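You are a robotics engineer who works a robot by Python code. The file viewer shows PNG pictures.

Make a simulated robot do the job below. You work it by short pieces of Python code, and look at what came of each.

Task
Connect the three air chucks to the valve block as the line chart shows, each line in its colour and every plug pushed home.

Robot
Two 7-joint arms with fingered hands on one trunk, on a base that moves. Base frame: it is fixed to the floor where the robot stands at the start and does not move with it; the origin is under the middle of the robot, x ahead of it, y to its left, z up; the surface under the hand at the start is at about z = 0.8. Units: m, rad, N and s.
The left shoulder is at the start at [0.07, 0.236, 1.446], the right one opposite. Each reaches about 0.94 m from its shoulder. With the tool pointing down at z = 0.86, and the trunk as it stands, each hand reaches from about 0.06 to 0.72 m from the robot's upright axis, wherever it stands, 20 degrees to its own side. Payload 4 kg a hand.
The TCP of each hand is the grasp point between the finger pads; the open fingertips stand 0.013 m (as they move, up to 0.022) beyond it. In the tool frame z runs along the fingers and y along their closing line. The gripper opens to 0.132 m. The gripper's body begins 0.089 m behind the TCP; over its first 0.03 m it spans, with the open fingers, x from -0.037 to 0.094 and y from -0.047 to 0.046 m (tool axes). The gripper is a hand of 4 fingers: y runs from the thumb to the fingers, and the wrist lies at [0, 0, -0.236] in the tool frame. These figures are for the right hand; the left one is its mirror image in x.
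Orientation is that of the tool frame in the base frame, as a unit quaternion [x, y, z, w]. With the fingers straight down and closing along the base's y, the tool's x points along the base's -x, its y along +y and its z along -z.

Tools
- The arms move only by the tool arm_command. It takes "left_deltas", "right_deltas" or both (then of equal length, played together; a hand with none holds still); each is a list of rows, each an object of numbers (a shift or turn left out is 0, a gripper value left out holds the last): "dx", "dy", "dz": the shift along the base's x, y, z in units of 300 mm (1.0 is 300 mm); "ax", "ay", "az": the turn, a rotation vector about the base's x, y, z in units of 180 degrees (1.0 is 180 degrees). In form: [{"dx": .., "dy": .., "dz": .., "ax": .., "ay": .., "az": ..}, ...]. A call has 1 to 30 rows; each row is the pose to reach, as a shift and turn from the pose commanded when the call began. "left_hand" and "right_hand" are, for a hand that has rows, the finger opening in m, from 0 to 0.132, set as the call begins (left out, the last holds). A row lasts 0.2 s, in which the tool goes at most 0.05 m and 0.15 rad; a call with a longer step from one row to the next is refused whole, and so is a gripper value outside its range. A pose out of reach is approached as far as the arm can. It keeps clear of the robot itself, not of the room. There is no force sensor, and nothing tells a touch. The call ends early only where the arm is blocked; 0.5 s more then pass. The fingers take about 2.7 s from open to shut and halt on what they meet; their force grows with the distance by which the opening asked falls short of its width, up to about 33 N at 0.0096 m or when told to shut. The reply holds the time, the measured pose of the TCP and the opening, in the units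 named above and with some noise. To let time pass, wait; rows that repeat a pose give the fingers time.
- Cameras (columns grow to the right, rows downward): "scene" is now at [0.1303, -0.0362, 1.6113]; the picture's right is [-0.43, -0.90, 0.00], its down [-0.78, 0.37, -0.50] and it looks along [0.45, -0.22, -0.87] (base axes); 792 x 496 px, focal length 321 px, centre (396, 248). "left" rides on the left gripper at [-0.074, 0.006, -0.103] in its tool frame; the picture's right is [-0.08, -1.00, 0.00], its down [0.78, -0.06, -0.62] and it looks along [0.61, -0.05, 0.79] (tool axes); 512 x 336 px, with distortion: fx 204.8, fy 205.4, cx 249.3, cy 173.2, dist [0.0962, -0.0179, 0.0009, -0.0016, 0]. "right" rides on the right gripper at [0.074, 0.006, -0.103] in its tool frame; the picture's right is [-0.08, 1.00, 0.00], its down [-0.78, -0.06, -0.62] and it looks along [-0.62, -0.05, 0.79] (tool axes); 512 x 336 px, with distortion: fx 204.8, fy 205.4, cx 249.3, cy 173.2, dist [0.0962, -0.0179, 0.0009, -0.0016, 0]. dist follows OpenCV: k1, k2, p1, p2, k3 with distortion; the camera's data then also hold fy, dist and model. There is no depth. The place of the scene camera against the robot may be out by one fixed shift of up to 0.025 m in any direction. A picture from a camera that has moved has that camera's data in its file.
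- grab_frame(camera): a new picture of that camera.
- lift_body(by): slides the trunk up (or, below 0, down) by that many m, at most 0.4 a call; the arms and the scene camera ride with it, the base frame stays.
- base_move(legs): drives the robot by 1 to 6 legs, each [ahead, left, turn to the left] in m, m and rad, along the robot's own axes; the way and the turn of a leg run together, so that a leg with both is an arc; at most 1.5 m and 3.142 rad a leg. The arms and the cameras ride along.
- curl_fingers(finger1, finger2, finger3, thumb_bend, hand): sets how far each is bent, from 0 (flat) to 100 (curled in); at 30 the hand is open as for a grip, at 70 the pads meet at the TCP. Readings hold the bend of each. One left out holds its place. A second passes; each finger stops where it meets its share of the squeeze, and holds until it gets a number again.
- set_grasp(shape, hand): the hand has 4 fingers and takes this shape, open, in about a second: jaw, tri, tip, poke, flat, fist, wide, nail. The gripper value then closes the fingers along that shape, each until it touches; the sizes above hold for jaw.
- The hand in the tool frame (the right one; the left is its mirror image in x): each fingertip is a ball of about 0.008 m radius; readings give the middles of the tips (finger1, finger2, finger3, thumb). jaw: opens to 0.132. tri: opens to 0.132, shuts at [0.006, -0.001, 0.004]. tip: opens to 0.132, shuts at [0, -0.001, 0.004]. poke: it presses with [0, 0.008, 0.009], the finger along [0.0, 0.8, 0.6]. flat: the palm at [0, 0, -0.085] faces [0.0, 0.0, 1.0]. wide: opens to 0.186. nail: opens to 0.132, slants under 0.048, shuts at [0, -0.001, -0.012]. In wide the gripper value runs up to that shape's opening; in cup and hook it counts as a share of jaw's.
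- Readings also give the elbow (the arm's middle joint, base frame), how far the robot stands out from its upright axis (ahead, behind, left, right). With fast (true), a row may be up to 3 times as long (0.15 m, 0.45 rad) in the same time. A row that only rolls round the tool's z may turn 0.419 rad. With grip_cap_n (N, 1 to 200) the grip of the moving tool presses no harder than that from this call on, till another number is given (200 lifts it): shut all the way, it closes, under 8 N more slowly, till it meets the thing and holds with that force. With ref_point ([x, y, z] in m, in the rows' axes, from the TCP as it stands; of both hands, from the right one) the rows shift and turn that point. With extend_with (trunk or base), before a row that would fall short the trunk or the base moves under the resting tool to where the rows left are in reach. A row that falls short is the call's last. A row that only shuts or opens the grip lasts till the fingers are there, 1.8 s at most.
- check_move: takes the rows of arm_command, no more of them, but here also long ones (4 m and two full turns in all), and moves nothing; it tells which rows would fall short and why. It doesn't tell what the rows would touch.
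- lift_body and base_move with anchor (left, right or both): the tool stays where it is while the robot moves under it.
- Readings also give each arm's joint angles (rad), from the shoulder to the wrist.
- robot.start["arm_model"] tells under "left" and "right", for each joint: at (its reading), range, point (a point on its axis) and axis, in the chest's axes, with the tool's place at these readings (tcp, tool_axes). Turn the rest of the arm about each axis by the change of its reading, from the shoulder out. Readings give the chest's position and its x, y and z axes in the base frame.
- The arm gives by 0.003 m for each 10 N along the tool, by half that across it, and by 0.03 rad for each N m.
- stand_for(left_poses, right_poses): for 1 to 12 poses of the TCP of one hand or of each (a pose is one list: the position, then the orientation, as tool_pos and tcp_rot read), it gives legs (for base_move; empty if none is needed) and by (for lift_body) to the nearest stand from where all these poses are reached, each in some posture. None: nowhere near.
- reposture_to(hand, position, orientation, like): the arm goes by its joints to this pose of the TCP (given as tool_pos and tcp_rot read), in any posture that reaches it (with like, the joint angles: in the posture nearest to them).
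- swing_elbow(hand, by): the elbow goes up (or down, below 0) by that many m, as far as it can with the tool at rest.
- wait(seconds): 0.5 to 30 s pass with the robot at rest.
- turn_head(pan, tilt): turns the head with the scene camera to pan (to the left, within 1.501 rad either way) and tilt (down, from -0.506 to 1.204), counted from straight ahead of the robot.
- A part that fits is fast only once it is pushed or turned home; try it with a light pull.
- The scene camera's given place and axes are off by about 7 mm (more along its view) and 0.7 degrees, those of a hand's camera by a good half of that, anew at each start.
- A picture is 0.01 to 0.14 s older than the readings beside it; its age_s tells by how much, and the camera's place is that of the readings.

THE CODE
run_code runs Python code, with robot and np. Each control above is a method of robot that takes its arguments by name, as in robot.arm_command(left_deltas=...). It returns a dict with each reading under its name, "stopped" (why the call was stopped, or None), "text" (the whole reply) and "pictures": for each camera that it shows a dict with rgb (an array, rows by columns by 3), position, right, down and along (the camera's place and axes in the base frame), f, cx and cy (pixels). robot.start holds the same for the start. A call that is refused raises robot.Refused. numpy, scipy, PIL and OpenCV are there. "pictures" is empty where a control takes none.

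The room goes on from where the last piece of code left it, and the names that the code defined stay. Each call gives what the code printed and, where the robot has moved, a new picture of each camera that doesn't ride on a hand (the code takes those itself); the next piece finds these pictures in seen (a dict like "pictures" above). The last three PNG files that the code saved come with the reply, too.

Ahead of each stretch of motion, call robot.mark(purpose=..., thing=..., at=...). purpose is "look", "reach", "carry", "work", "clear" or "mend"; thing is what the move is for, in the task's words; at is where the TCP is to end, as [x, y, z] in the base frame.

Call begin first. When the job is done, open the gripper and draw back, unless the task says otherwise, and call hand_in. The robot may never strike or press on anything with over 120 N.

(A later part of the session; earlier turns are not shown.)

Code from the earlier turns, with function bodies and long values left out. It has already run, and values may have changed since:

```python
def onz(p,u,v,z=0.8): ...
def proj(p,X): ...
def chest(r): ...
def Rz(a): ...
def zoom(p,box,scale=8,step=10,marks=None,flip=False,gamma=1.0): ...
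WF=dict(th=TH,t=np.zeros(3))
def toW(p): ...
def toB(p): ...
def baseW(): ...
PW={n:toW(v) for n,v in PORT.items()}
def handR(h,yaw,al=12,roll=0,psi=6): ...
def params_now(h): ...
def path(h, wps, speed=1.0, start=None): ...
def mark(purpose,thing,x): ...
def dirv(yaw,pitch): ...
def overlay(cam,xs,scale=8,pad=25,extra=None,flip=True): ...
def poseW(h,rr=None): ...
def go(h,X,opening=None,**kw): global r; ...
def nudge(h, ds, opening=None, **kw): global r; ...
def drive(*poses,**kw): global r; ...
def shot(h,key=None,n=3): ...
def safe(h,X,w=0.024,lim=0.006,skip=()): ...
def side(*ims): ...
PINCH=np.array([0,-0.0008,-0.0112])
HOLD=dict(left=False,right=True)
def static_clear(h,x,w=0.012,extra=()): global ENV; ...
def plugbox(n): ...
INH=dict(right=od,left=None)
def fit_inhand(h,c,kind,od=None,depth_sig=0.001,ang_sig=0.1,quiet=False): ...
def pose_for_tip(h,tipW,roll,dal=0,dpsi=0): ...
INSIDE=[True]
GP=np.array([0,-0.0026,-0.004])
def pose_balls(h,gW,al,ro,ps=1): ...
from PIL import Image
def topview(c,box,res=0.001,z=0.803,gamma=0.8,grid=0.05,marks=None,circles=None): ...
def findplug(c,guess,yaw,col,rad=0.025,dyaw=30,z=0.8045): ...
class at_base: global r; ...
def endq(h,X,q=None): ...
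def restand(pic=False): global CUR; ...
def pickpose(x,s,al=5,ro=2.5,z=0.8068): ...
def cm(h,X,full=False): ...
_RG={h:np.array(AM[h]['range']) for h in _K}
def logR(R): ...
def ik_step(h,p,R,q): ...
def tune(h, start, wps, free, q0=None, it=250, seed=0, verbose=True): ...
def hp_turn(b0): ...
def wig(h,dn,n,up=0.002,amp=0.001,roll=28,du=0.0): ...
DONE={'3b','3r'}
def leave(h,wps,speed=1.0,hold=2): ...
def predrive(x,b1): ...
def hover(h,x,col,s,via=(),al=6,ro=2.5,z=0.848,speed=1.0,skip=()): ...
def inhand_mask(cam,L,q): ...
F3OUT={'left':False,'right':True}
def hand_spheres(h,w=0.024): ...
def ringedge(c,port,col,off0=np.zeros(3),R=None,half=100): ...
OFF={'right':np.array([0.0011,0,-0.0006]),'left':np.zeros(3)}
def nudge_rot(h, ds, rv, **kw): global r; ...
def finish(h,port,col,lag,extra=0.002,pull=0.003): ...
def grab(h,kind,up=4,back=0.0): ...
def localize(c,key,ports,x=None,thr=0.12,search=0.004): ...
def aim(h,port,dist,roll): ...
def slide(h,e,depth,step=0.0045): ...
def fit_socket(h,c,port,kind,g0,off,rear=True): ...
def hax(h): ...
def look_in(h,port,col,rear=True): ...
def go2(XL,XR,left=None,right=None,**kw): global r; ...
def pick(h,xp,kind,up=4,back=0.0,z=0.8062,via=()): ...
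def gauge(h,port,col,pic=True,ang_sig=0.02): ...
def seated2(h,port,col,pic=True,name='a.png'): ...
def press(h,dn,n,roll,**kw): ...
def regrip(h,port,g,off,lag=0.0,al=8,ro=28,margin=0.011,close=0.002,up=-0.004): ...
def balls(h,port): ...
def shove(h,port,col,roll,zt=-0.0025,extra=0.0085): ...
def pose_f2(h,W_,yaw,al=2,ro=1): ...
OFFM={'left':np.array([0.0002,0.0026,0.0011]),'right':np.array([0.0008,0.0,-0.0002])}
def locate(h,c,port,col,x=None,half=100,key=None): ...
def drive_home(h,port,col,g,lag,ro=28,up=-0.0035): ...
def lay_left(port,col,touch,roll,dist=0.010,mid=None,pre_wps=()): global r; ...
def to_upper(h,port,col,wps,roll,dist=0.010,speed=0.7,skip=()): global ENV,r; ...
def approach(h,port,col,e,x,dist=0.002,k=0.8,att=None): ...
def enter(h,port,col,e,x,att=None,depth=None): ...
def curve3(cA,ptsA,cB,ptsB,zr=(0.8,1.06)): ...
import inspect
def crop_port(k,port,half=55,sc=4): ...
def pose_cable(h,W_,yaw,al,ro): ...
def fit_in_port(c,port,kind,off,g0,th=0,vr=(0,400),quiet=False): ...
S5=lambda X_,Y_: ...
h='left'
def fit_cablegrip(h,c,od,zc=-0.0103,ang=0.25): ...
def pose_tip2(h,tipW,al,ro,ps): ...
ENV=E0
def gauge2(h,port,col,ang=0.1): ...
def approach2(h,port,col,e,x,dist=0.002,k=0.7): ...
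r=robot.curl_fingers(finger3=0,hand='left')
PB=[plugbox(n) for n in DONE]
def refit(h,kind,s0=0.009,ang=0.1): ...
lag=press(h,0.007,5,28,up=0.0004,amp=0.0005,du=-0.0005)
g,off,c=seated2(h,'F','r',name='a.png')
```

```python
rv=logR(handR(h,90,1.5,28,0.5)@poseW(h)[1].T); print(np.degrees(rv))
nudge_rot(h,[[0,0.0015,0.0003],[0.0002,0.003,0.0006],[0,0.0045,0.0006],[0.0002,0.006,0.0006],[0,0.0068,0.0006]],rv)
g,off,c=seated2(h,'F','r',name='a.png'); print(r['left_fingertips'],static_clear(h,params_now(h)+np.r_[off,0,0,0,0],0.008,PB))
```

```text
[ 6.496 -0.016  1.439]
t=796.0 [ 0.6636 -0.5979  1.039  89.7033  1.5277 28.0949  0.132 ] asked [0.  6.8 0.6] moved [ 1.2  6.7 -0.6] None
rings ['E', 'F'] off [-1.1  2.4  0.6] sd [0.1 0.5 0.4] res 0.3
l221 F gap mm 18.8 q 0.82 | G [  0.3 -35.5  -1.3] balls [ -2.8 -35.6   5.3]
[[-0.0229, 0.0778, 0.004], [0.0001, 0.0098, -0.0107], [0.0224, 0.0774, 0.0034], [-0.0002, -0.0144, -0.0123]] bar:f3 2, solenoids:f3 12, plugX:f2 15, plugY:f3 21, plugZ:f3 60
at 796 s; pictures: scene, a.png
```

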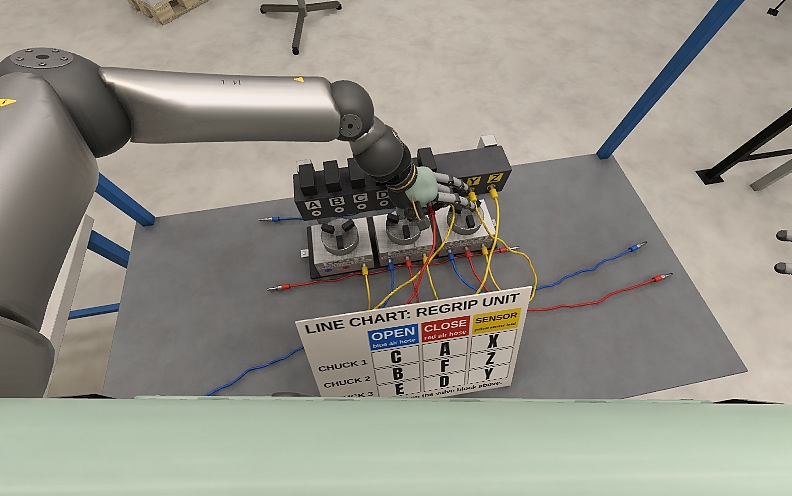

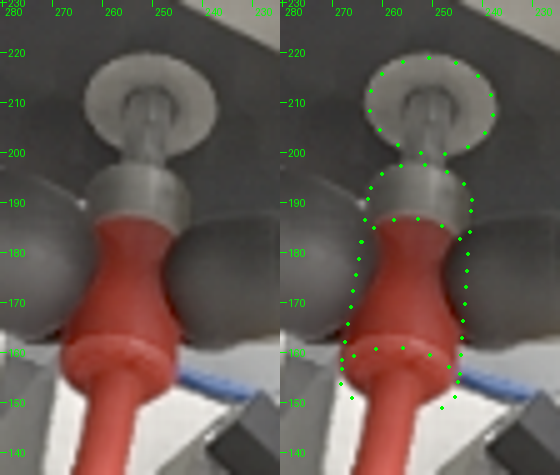

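```python
def straddle(h,port,col,g,lag=0.0,ro=29,al=7,up=-0.0055,margin=0.0115):
    if lag>0.002: nudge(h,[[0,-lag*0.6,0],[0,-lag,0]])
    a=params_now(h); ey,ez=hax(h); tgt=PW[port]-OFF[h]+[0,-(g+0.029+margin),up]; b=pose_balls(h,tgt,al,ro); rows=[a,a]
    for kn,kd,ks in((0.0,0.35,0.8),(0.08,0.6,1),(0.45,0.85,0.8),(0.85,1,0.6),(1,1,0.5)):
        m=a+(b-a)*kd; m[1]=a[1]+(b[1]-a[1])*kn; m[:3]-=ey*0.0018*ks; rows.append(m)
    HOLD[h]=False; F3OUT[h]=False; go(h,np.array(rows),opening=0.021,grip_cap_n=200); return cable_look(h,port,col,g)
def cable_look(h,port,col,g):
    kind='sen' if col=='y' else 'air'; g2,off,c=seated2(h,port,col,name='a.png'); p,R=poseW(h); xs=[]
    for g0,th in((g,3),(g-0.002,7),(g+0.002,1)): xs.append(fit_in_port(c,port,kind,off,g0,th))
    xs.sort(key=lambda y:y[4]); xx=xs[1]; cab=xx[:3]-dirv(xx[3],xx[4]+0.04)*0.0095; t=R.T@(cab-p); print('cable in tool mm',np.round(t*1000,1))
    side(overlay(c,[xx],6,28),Image.fromarray(c['rgb']).rotate(180)).save('a.png'); return xx,t
xx,t=straddle(h,'F','r',0.018)
```

```text
t=798.8 left [ 0.6645 -0.6212  1.0275 89.7253  6.8802 28.8475  1.    ] err mm [-1.1 -0.4 -0.3] w 0.0212 elb [ 0.24 -0.63  1.37] q [ 1.36  0.38 -1.81  1.8  -0.77 -0.37  1.44] []
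rings ['E', 'F'] off [-0.5  3.1  1. ] sd [0.1 0.6 0.3] res 0.2
l222 F gap mm 23.2 q 0.68 | G [  1.9 -57.3 -12.4] balls [ -1.3 -58.2  -5.8]
rear [ -0.4 -47.4  -3.2] gap 18.5 yaw,pitch [89.6  3.8] sd [0.3 0.7 0.5]
rear [ -0.3 -47.2  -3.3] gap 18.3 yaw,pitch [89.7  4. ] sd [0.3 0.7 0.5]
rear [ -0.4 -47.4  -3.1] gap 18.5 yaw,pitch [89.6  3.8] sd [0.3 0.7 0.5]
cable in tool mm [  1.5  -0.7 -12.1]
at 799 s; pictures: scene, a.png
```

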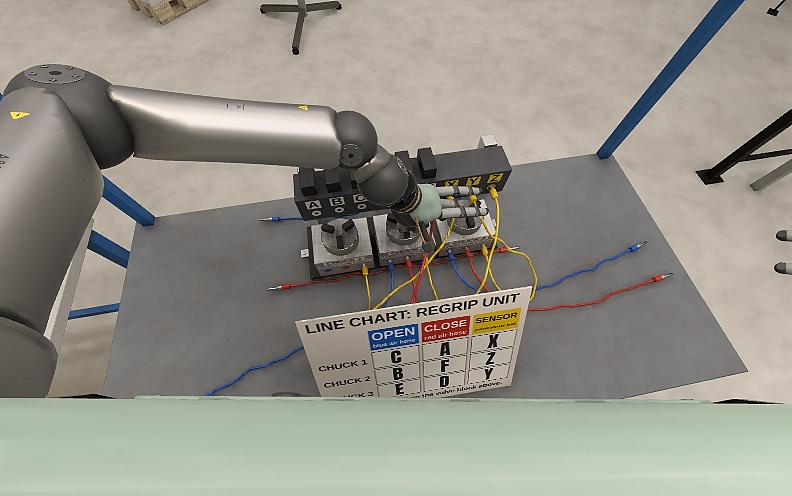

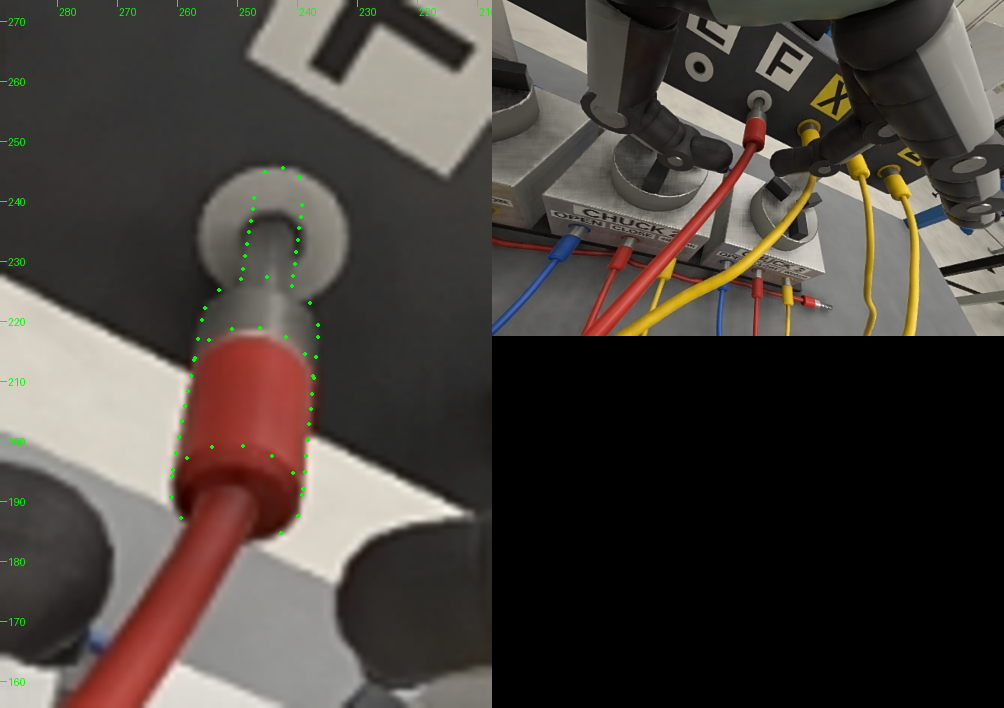

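```python
def clamp(h,port,col,d_=(0,0,0),cap=8):
    d_=np.array(d_,float); nudge(h,[d_*0.6,d_,d_],opening=0.0,grip_cap_n=cap); f=np.array(r[h+'_fingertips']); sep=f[1,1]-f[3,1]; print('tips',f[1],f[3],'sep',round(sep*1000,1))
    g,off,c=seated2(h,port,col,name='a.png'); uv=proj(c,[PW[port]-off])[0]
    side(zoom(c,(222,155,282,int(uv[1])+16),6,flip=True,gamma=0.6),Image.open('a.png')).save('a.png'); return sep,g
ey,ez=hax(h); sep,g=clamp(h,'F','r',ey*0.0008+[0,0.001,0]-ez*0.0003)
```

```text
t=800.7 left [ 0.6647 -0.6207  1.0279 89.8084  6.8897 28.8208  1.    ] asked [0.8 1.  0.1] moved [0.2 0.5 0.4] w 0.0005 None []
tips [-0.0001  0.008  -0.0104] [ 0.0005 -0.0129 -0.0118] sep 20.9
rings ['E', 'F'] off [0.3 3.4 1.1] sd [0.1 0.6 0.3] res 0.1
l223 F gap mm 26.0 q 0.62 | G [  2.8 -56.5 -11.8] balls [ -0.3 -57.3  -5.3]
at 801 s; pictures: scene, a.png
```

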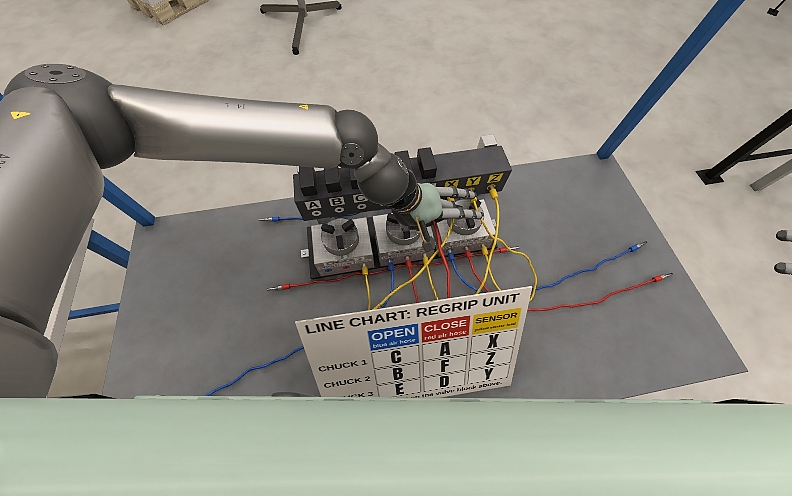

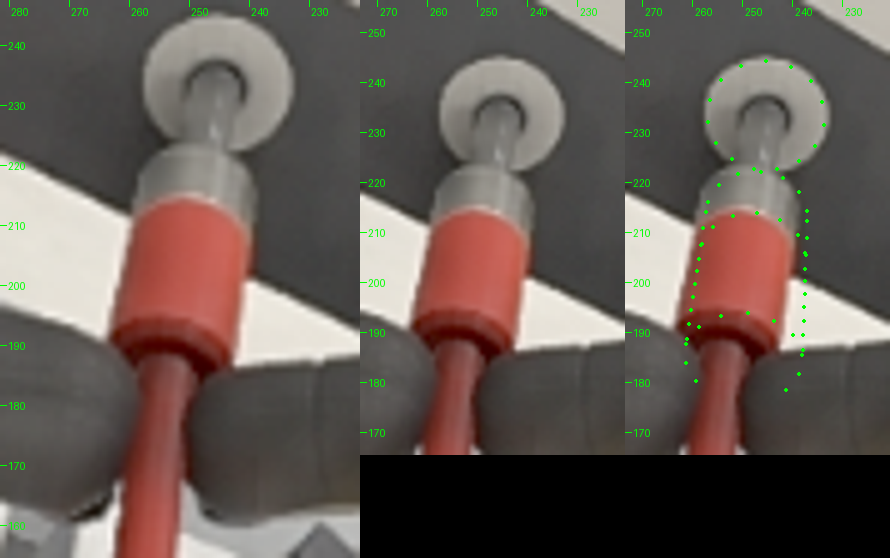

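```python
def push_home(h,port,col,ro,zt=-0.0005,ut=0.0,extra=0.006,amp=0.0007):
    B=balls(h,port); lat=np.array([ut-B[0],0,zt-B[2]]); dn=-0.0358-B[1]+extra; n=max(6,int((dn-0.003)/0.003)+1)
    rows=[lat*0.6+[0,0.001,0],lat+[0,0.003,0]]+[lat+[0,0.003,0]+w for w in wig(h,dn-0.003,n,up=0,amp=amp,roll=ro)]
    p0,R0=poseW(h); nudge(h,rows); p1,R1=poseW(h); lag=dn-(p1+R1@GP-p0-R0@GP)[1]
    g,off,c=seated2(h,port,col); print('lag',round(lag*1000,1),r[h+'_fingertips'],static_clear(h,params_now(h)+np.r_[off,0,0,0,0],0.004,[plugbox(n) for n in DONE])); return g,lag
g,lag=push_home(h,'F','r',29)
```

```text
t=803.9 left [ 0.6661 -0.5981  1.0335 89.653   7.0546 28.7537  1.    ] asked [ 0.3 27.5  4.8] moved [ 1.4 22.6  5.7] w 0.0009 None []
rings ['E', 'F'] off [-0.6  3.   0.6] sd [0.1 0.5 0.3] res 0.6
l224 F gap mm 0.8 q 0.77 | G [  3.3 -34.3  -6.7] balls [  0.2 -35.2  -0.2]
lag 4.9 [[-0.0228, 0.078, 0.0043], [0.0, 0.0078, -0.0095], [0.0229, 0.0777, 0.0031], [-0.0002, -0.0121, -0.0123]] bar:f3 4, plugX:f2 10, solenoids:f3 17, plugY:f3 18, plugZ:f3 57
at 804 s; pictures: scene, a.png
```

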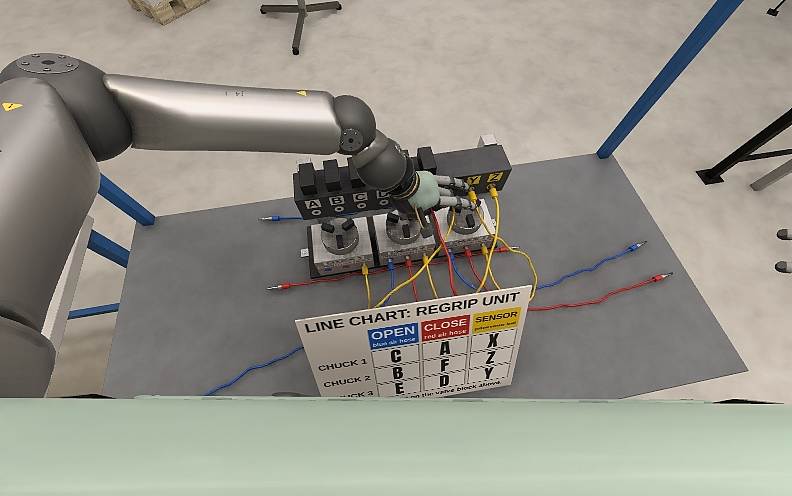

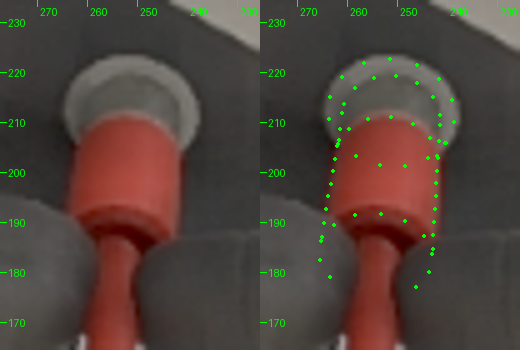

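```python
def prove(h,port,col,lag,extra=None,pull=0.004):
    extra=float(np.clip(0.009-lag,0.0015,0.004)) if extra is None else extra; t=lag+pull
    nudge(h,[[0,extra*0.6,0],[0,extra,0],[0,extra,0],[0,extra-(t+extra)*0.4,0],[0,extra-(t+extra)*0.8,0],[0,-t,0]])
    g,off,c=seated2(h,port,col,name='a.png'); print(r[h+'_fingertips'])
    if g<0.002: DONE.add(port); INSIDE[0]=False; HOLD[h]=False; INH[h]=None; F3OUT[h]=False
    return g
g=prove(h,'F','r',lag); print(DONE)
```

```text
t=805.5 left [ 0.6656 -0.6002  1.033  89.9138  7.3365 28.7325  1.    ] asked [ 0.  -8.9  0. ] moved [-0.5 -2.1 -0.5] w 0.0008 None []
rings ['E', 'F'] off [0.  3.2 1. ] sd [0.1 0.5 0.3] res 0.3
l225 F gap mm 1.2 q 0.76 | G [  3.5 -36.1  -6.8] balls [  0.3 -37.1  -0.3]
[[-0.0228, 0.078, 0.0043], [0.0, 0.0078, -0.0095], [0.0229, 0.0777, 0.0031], [0.0001, -0.0133, -0.0118]]
{'3r', '2r', 'F', '3b', '2y', 'Z', '2b', '1y', 'X', '3y', 'Y'}
at 805 s; pictures: scene, a.png
```

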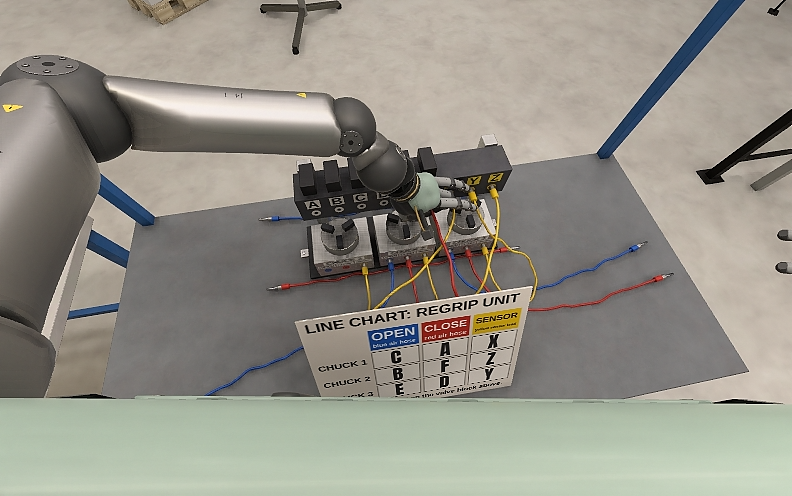

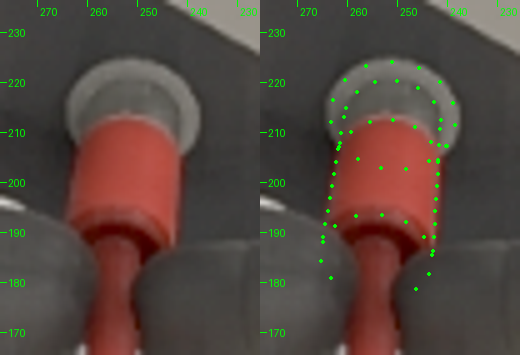

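```python
PB=[plugbox(n) for n in DONE]
cs=shot('scene','s_now'); print('black foot',onz(cs,708,178,0.0),'grey foot',onz(cs,752,190,0))
print('right hand',np.round(params_now('right'),3),'elbow',toW(r['right_elbow']),[ (k,r[k]) for k in r if 'stands' in k or 'out' in k])
cr=shot('right','r_now'); Image.fromarray(cr['rgb']).rotate(180).resize((1024,672)).save('b.png')
topview(cs,(0.7,1.4,-1.0,-0.45),0.0006).save('a.png')
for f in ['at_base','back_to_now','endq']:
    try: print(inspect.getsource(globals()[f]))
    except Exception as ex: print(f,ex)
```

```text
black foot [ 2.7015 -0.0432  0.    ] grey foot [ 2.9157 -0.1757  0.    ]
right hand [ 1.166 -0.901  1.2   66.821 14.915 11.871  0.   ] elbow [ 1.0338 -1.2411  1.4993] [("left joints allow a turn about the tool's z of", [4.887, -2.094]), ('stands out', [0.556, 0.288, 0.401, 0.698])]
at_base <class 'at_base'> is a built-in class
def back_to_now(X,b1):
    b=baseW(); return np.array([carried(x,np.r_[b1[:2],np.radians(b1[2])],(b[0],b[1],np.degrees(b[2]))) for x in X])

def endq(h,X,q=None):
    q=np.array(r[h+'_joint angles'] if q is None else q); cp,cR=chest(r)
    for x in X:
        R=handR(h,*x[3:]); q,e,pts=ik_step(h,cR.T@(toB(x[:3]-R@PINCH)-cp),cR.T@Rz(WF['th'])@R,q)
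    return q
at 805 s; pictures: b.png, a.png
```

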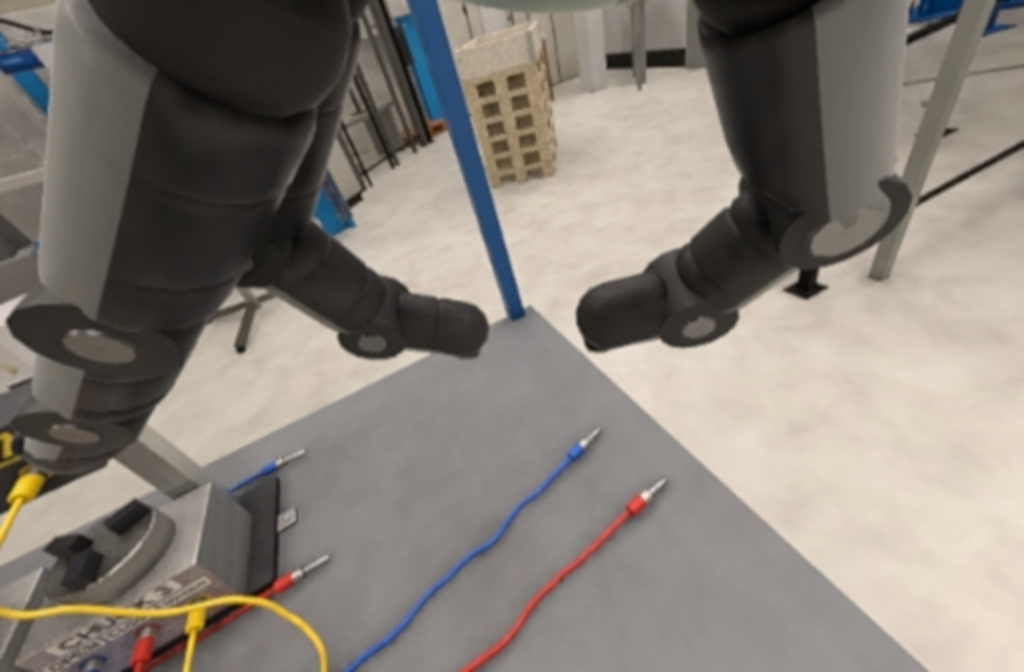

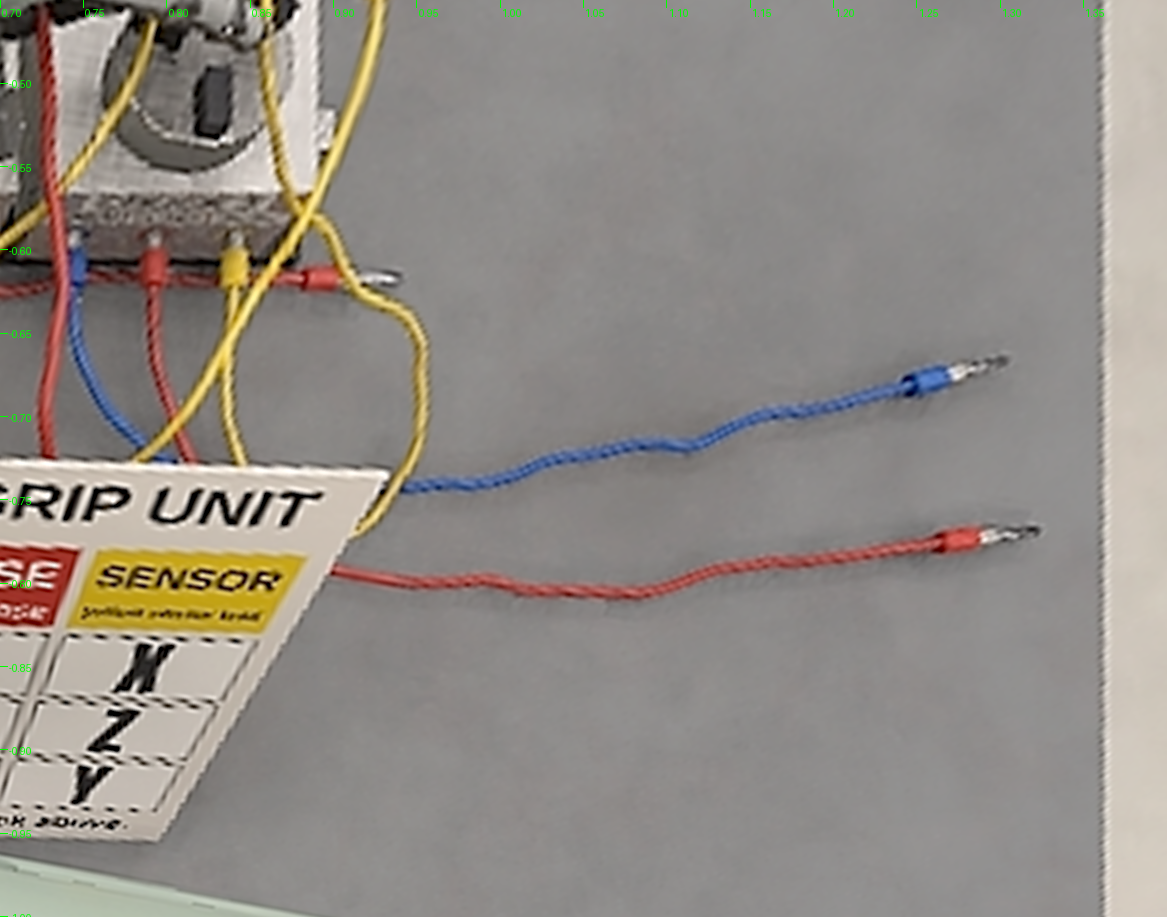

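```python
xb=pickpose(np.array([1.243,-0.682,0.8045,np.radians(14)]),0.0105,6); xr=pickpose(np.array([1.262,-0.776,0.8045,np.radians(7)]),0.0105,6)
def upper_pose(port,al,ro=28,dn=-0.04): return pose_balls('left',PW[port]+[0,dn,0],al,ro)
a=params_now('left'); rg=_RG['left']
for st in[(1.01,-1.13,60),(1.0,-1.12,70),(0.95,-1.12,60),(0.98,-1.12,50),(0.92,-1.10,55)]:
    b1=np.array(st,float); Rb=Rz(np.radians(st[2])); park=np.r_[(Rb@[0.47,0.06,0])[:2]+b1[:2],1.15,st[2]-10,10,12,0]
    pk=predrive(park,b1); q0=endq('left',path('left',[tuple(pk)]))
    with at_base(*st):
        out=[]; q=q0; prev=park
        for nm,w in[('blue',[(1.2,-0.70,0.98,20,6,8,0),xb]),('E',[(1.1,-0.68,1.0,30,6,8,0),(0.85,-0.65,1.15,65,8,15,0),upper_pose('E',-4)]),('red',[(0.85,-0.65,1.15,65,8,15,0),(1.15,-0.74,1.0,20,6,8,0),xr]),('D',[(1.1,-0.70,1.0,30,6,8,0),(0.85,-0.65,1.15,65,8,15,0),upper_pose('D',-4)])]:
            X=path('left',[tuple(v) for v in w],start=prev); cp,cR=chest(r); em=0; mm=9
            for x_ in X:
                R=handR('left',*x_[3:]); q,e_,pts=ik_step('left',cR.T@(toB(x_[:3]-R@PINCH)-cp),cR.T@Rz(WF['th'])@R,q); em=max(em,e_); mm=min(mm,np.minimum(q-rg[:,0],rg[:,1]-q).min())
            prev=X[-1]; out.append(f"{nm}: err {em:.3f} margin {mm:.2f} q {np.round(q,1)}")
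    print(st,np.round(pk,2)); print('   '+'\n   '.join(out))
```

```text
(1.01, -1.13, 60) [ 0.53 -0.61  1.15 68.91 10.   12.    0.  ]
   blue: err 0.000 margin 0.33 q [ 1.2  0.  -2.2  1.  -0.7 -0.   0.3]
   E: err 0.000 margin 0.05 q [ 1.8  1.9 -2.2  1.4 -1.3  0.4  0.1]
   red: err 0.000 margin 0.05 q [ 1.2 -0.1 -2.2  1.2 -0.7 -0.1  0.4]
   D: err 0.000 margin 0.09 q [ 1.6  1.8 -2.1  1.3 -1.2  0.6 -0. ]
(1.0, -1.12, 70) [ 0.53 -0.61  1.15 68.91 10.   12.    0.  ]
   blue: err 0.000 margin 0.14 q [ 1.1 -0.3 -2.3  0.7 -0.8  0.1  0.2]
   E: err 0.000 margin 0.19 q [ 1.7  1.6 -2.2  1.5 -1.1  0.5  0.2]
   red: err 0.000 margin 0.09 q [ 1.1 -0.3 -2.3  0.9 -0.8 -0.   0.3]
   D: err 0.000 margin 0.16 q [ 1.8  1.6 -2.2  1.4 -1.1  0.6  0.1]
(0.95, -1.12, 60) [ 0.53 -0.61  1.15 68.91 10.   12.    0.  ]
   blue: err 0.000 margin 0.23 q [ 1.1 -0.2 -2.2  0.7 -0.8  0.1  0.3]
   E: err 0.000 margin 0.08 q [ 1.8  1.9 -2.1  1.7 -1.1  0.4  0.3]
   red: err 0.000 margin 0.08 q [ 1.1 -0.3 -2.2  0.9 -0.8 -0.   0.3]
   D: err 0.000 margin 0.08 q [ 1.8  1.9 -2.1  1.5 -1.2  0.4  0.1]
(0.98, -1.12, 50) [ 0.53 -0.61  1.15 68.91 10.   12.    0.  ]
   blue: err 0.000 margin 0.34 q [ 1.2  0.2 -2.1  1.1 -0.7 -0.1  0.4]
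   E: err 0.011 margin 0.04 q [ 1.8  2.2 -2.   1.5 -1.3  0.4  0. ]
   red: err 0.018 margin 0.04 q [ 0.9  0.2 -1.6  1.2 -1.  -0.5  0.1]
   D: err 0.014 margin 0.04 q [ 1.7  2.1 -2.   1.4 -1.3  0.5 -0.1]
(0.92, -1.1, 55) [ 0.53 -0.61  1.15 68.91 10.   12.    0.  ]
   blue: err 0.000 margin 0.26 q [ 1.1 -0.1 -2.2  0.8 -0.8  0.1  0.4]
   E: err 0.015 margin 0.04 q [ 1.9  2.1 -2.1  1.8 -1.3  0.3  0.3]
   red: err 0.018 margin 0.03 q [ 1.  -0.2 -1.8  0.8 -0.9 -0.3  0.1]
   D: err 0.018 margin 0.05 q [ 1.8  2.1 -2.1  1.7 -1.3  0.3  0.1]
at 805 s; pictures: none, as the robot has not moved
```

```python
X=leave(h,[(0.61,-0.635,1.11,80,9,20,0),(0.575,-0.635,1.17,62,10,12,0)])
if cm(h,X) and safe(h,X,lim=0.002):
    mark('clear','red air hose of chuck 2',X[-1]); go(h,X,opening=0.024,grip_cap_n=200)
    b1=(1.008,-1.125,67); b0=baseW(); mark('reach','blue air hose of chuck 3',xb); drive(b1); hp_turn(b0); restand()
    print(np.round(params_now(h),3)); cs=shot('scene','s_right'); topview(cs,(0.6,1.4,-1.0,-0.35),0.0007).save('a.png')
```

```text
CM: every row is in reach
rows 9 ikerr 0.0001 q [ 1.75  0.47 -1.73  2.04 -1.18 -0.    1.31] elb [ 0.22 -0.63  1.5 ] | bar:f3@0 9, solenoids:f3@0 23, jaw:thumb@0 73, postR:f3@0 84
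t=808.3 left [ 0.5748 -0.6343  1.1696 61.8021  9.8878 12.258   0.    ] err mm [-0.2  0.7 -0.4] w 0.024 elb [ 0.21 -0.63  1.5 ] q [ 1.75  0.48 -1.72  2.06 -1.18 -0.    1.31] []
base [ 1.013  -1.1231  1.1703] None
[ 1.179 -0.698  1.17  50.012  9.835 12.169  0.   ]
at 812 s; pictures: scene, a.png
```

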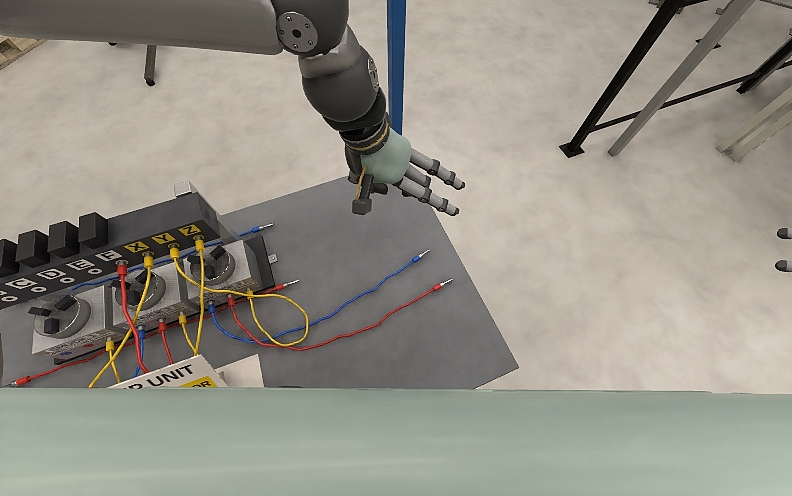

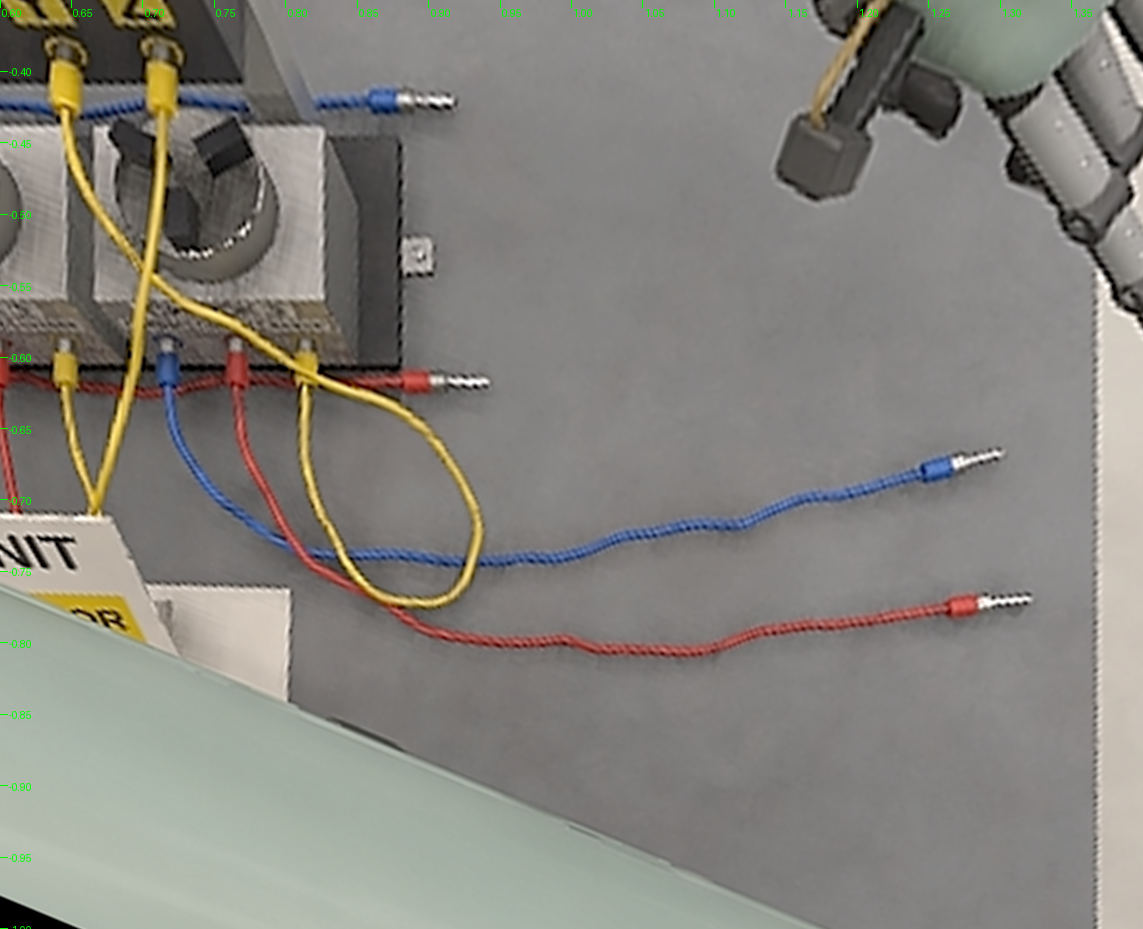

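```python
x=findplug(cs,np.array([1.245,-0.682]),14,'b',0.012,15)
x,xp=hover(h,x,'b',0.0105,via=[(1.22,-0.69,0.98,25,7,6,0)])
```

```text
plug [ 1.2454 -0.682   0.8045] yaw 16.4 | coarse [ 1.245 -0.682] 14 score 10.4 sd [0.45 0.58]
CM: every row is in reach
rows 9 ikerr 0.0 q [ 1.24 -0.08 -2.16  1.05 -0.81 -0.01  0.33] elb [ 1.   -0.69  1.32] | table:thumb@8 41, sign:forearm@1 207, upR:thumb@8 259, bar:forearm@7 264
t=814.4 left [ 1.255  -0.6781  0.8467 16.2181  6.0657  2.8316  0.    ] err mm [-0.5  0.9 -1.3] w 0.024 elb [ 0.99 -0.69  1.32] q [ 1.25 -0.07 -2.17  1.07 -0.81 -0.02  0.34] []
plug [ 1.2412 -0.6855  0.8039] yaw 14.4 | coarse [ 1.2409 -0.685 ] 11 score 13.3 sd [0.33 0.16]
pick [ 1.2513 -0.6828  0.8068 14.3823  6.      2.5     0.    ] now [ 1.255  -0.6781  0.8467 16.2181  6.0657  2.8316  0.    ]
at 814 s; pictures: scene, a.png
```

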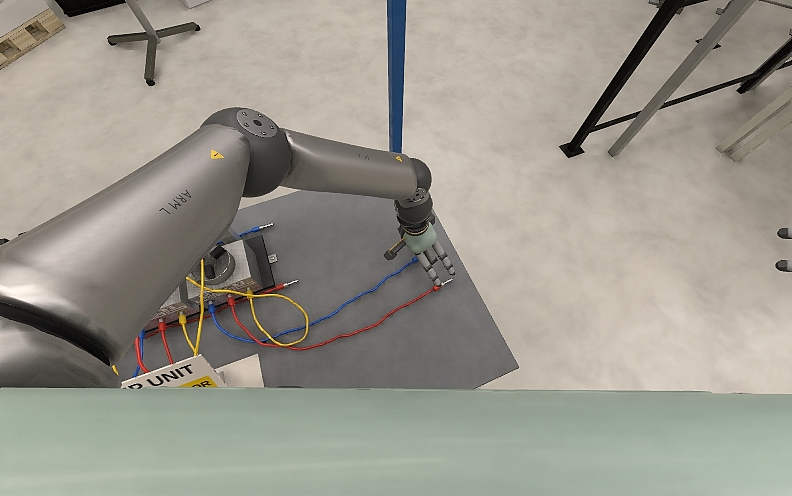

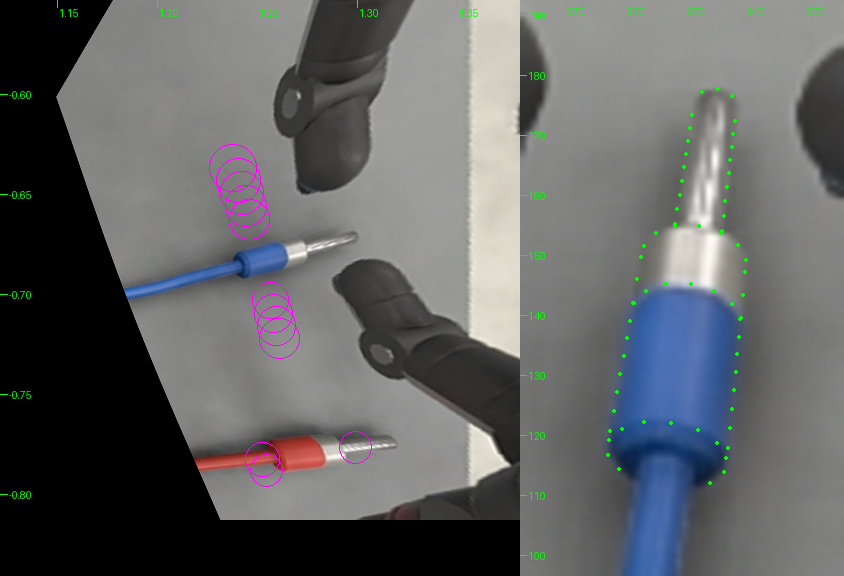

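```python
xp=pickpose(x,0.0105,3,4.5); ok=pick(h,xp,'air',back=0.012)
if ok: x,od=refit(h,'air',0.007)
```

```text
CM: every row is in reach
rows 3 ikerr 0.0001 q [ 1.14 -0.18 -2.24  0.79 -0.79  0.13  0.23] elb [ 1.02 -0.73  1.29] | upR:thumb@0 259, bar:forearm@0 264, chart:forearm@2 278, postR:forearm@0 296
t=815.5 left [ 1.25   -0.6822  0.8082 14.5509  3.1522  4.1594  0.    ] err mm [-1.3  0.6  2. ] w 0.0244 elb [ 1.01 -0.72  1.29] q [ 1.14 -0.15 -2.17  0.83 -0.83  0.07  0.2 ] []
t=817.4 left [ 1.2498 -0.6847  0.8091 14.4233  3.2387  4.9215  0.    ] asked [0 0 0] moved [-0.2 -2.5  0.8] w 0.0086 None []
t=818.6 left [ 1.2387 -0.6857  0.8377 14.641   3.1196  4.1489  0.    ] asked [-11.6  -3.   32. ] moved [-11.1  -0.9  28.6] w 0.0078 None []
in hand: s 0.0076 at [ 0.     -0.0025 -0.0037] alpha 1.6 psi -0.6 | yaw,pitch [14.2  1.5]
[[-0.023, 0.0844, 0.0014], [0.0001, 0.0105, -0.0109], [0.0228, 0.0909, -0.0031], [0.0004, -0.0159, -0.0121]] [19.0, 73.0, 12.0, 56.0]
in hand: s 0.0076 at [ 0.     -0.0025 -0.0037] alpha 1.6 psi -0.6 | yaw,pitch [14.2  1.6]
in hand: s 0.0076 at [ 0.     -0.0025 -0.0037] alpha 1.6 psi -0.6 | yaw,pitch [14.2  1.5]
in hand: s 0.0077 at [ 0.     -0.0024 -0.0038] alpha 1.6 psi -0.6 | yaw,pitch [14.2  1.5]
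at 819 s; pictures: scene, a.png
```

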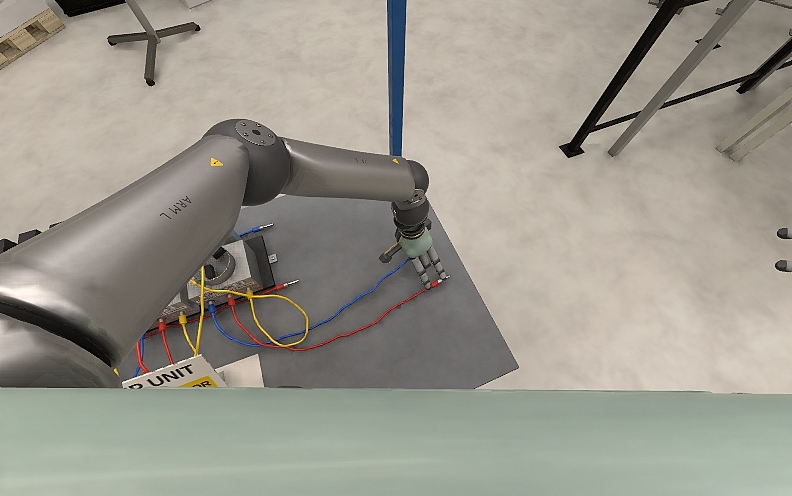

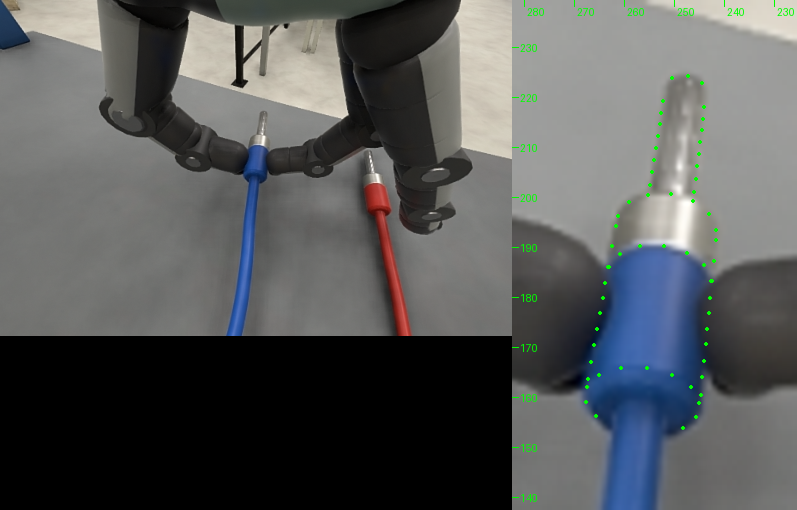

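```python
pre=pose_for_tip(h,PW['E']+[0,-0.013,0]-OFFM[h],28,dal=-4); xs=params_now(h)
wps=[(1.195,-0.665,0.92,35,5,5,0),(1.08,-0.63,1.04,65,8,8,0),(0.90,-0.64,1.115,88,10,12,0),(0.74,-0.65,1.115,96,10,18,0),(0.615,-0.648,1.09,95,5,25,0)]
W3=tune(h,xs,wps+[tuple(pre)],[(8,4,4),(10,6,8),(10,6,8),(8,5,6),(4,3,3),(0,0,0)],it=60)
X=path(h,W3[:-1],speed=0.7); E0=ENV; ENV=E0+PB; ok=cm(h,np.vstack([X,[pre]])) and safe(h,X,0.008,lim=0.008); ENV=E0
if ok:
    mark('carry','blue air hose of chuck 3 to port E',pre); go(h,X,opening=0.0,grip_cap_n=15); print(r['left_fingertips'])
    c=shot(h,'l_e0'); x,od=fit_inhand(h,c,'air',od=INH[h],depth_sig=0.0005,ang_sig=0.2); side(Image.fromarray(c['rgb']).rotate(180),overlay(c,[x],5,15)).save('a.png')
    p=robot.grab_frame(camera='scene'); Image.fromarray(p['pictures']['scene']['rgb'][170:400,0:340]).resize((1360,920),Image.LANCZOS).save('b.png')
```

```text
cost 0.05 its 59
[[35, 5, 5], [65, 8, 9], [88, 8, 14], [96, 10, 18], [95, 5, 25], [90, -2, 28]]
CM: every row is in reach
rows 27 ikerr 0.0 q [ 1.53  2.04 -1.81  1.9  -1.07  0.31  0.38] elb [ 0.47 -0.96  1.45] | bar:plug@26 36, table:plug@0 38, solenoids:plug@26 46, plugF:plug@24 56
t=824.6 left [ 0.6144 -0.6494  1.0922 94.9112  5.1822 25.0123  0.    ] err mm [-0.6 -1.4  2.2] w 0.0063 elb [ 0.47 -0.97  1.44] q [ 1.56  2.05 -1.82  1.9  -1.09  0.3   0.37] []
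[[-0.0233, 0.0782, 0.0028], [0.0, 0.0097, -0.0109], [0.0223, 0.0782, 0.0044], [0.0005, -0.0151, -0.0127]]
in hand: s 0.0077 at [ 0.     -0.0025 -0.0038] alpha -5.2 psi 0.7 | yaw,pitch [100.    9.1]
at 828 s; pictures: scene, a.png, b.png
```

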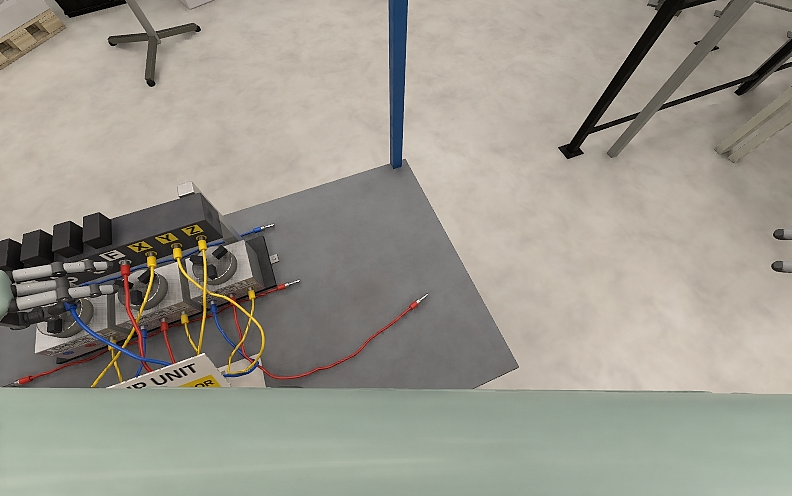

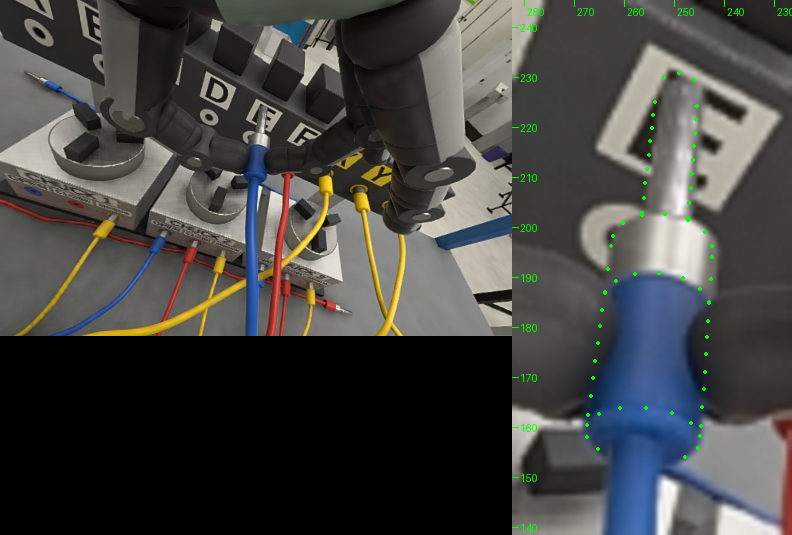

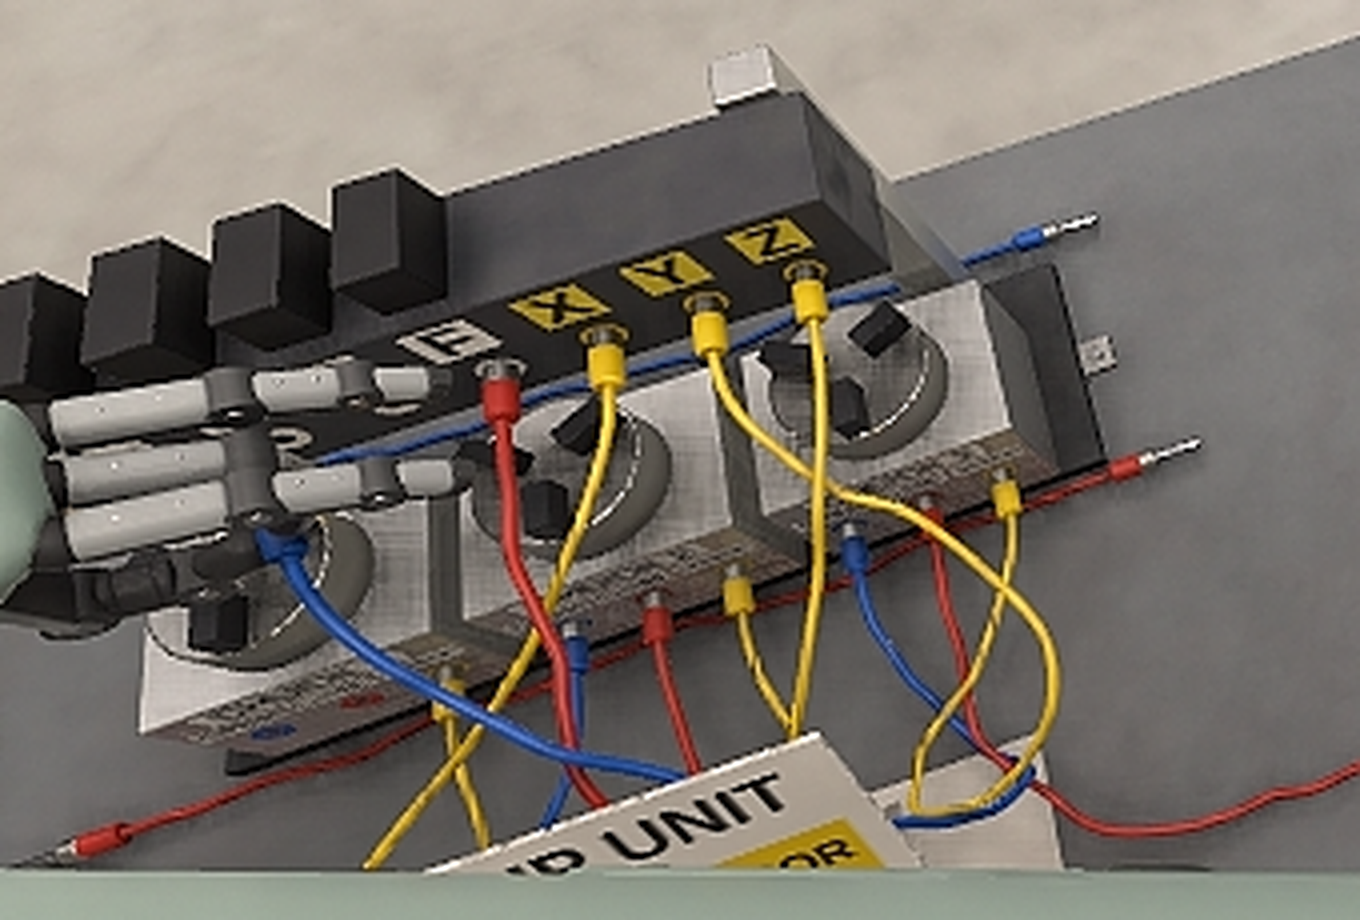

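```python
INH[h]=od; pre=pose_for_tip(h,PW['E']+[0,-0.011,-0.001]-OFFM[h],28); print(np.round(pre,4))
X=path(h,[tuple(pre+[-0.003,-0.008,0.016,1,2,-1,0]),tuple(pre)],speed=0.55); E0=ENV; ENV=E0+PB; ok=cm(h,X) and safe(h,X,0.008,lim=0.005); ENV=E0
if ok:
    go(h,X); OFF[h]=OFFM[h].copy(); e,off,x,c=gauge(h,'E','b',ang_sig=0.2)
```

```text
[ 0.6142 -0.625   1.0393 90.     -5.1746 28.      0.6962]
CM: every row is in reach
rows 5 ikerr 0.0002 q [ 1.49  1.73 -1.96  1.56 -1.09  0.51  0.2 ] elb [ 0.49 -0.86  1.44] | bar:plug@4 14, plugX:f3@4 21, plugF:f3@4 24, solenoids:box@4 25
t=829.9 left [ 0.6129 -0.6241  1.0382 90.1551 -5.3825 27.9191  0.6962] err mm [-1.3  0.9 -1.1] w 0.0063 elb [ 0.49 -0.86  1.44] q [ 1.46  1.74 -1.93  1.56 -1.09  0.52  0.2 ] []
in hand: s 0.0078 at [ 0.     -0.0027 -0.0038] alpha -4.7 psi -0.4 | yaw,pitch [88.9 -0.1]
rings ['D', 'E'] off [1.4 2.8 1. ] sd [0.1 0.4 0.3] res 0.5
l226 tip-port mm [  1.1 -10.5  -2.1]
at 831 s; pictures: scene, a.png
```

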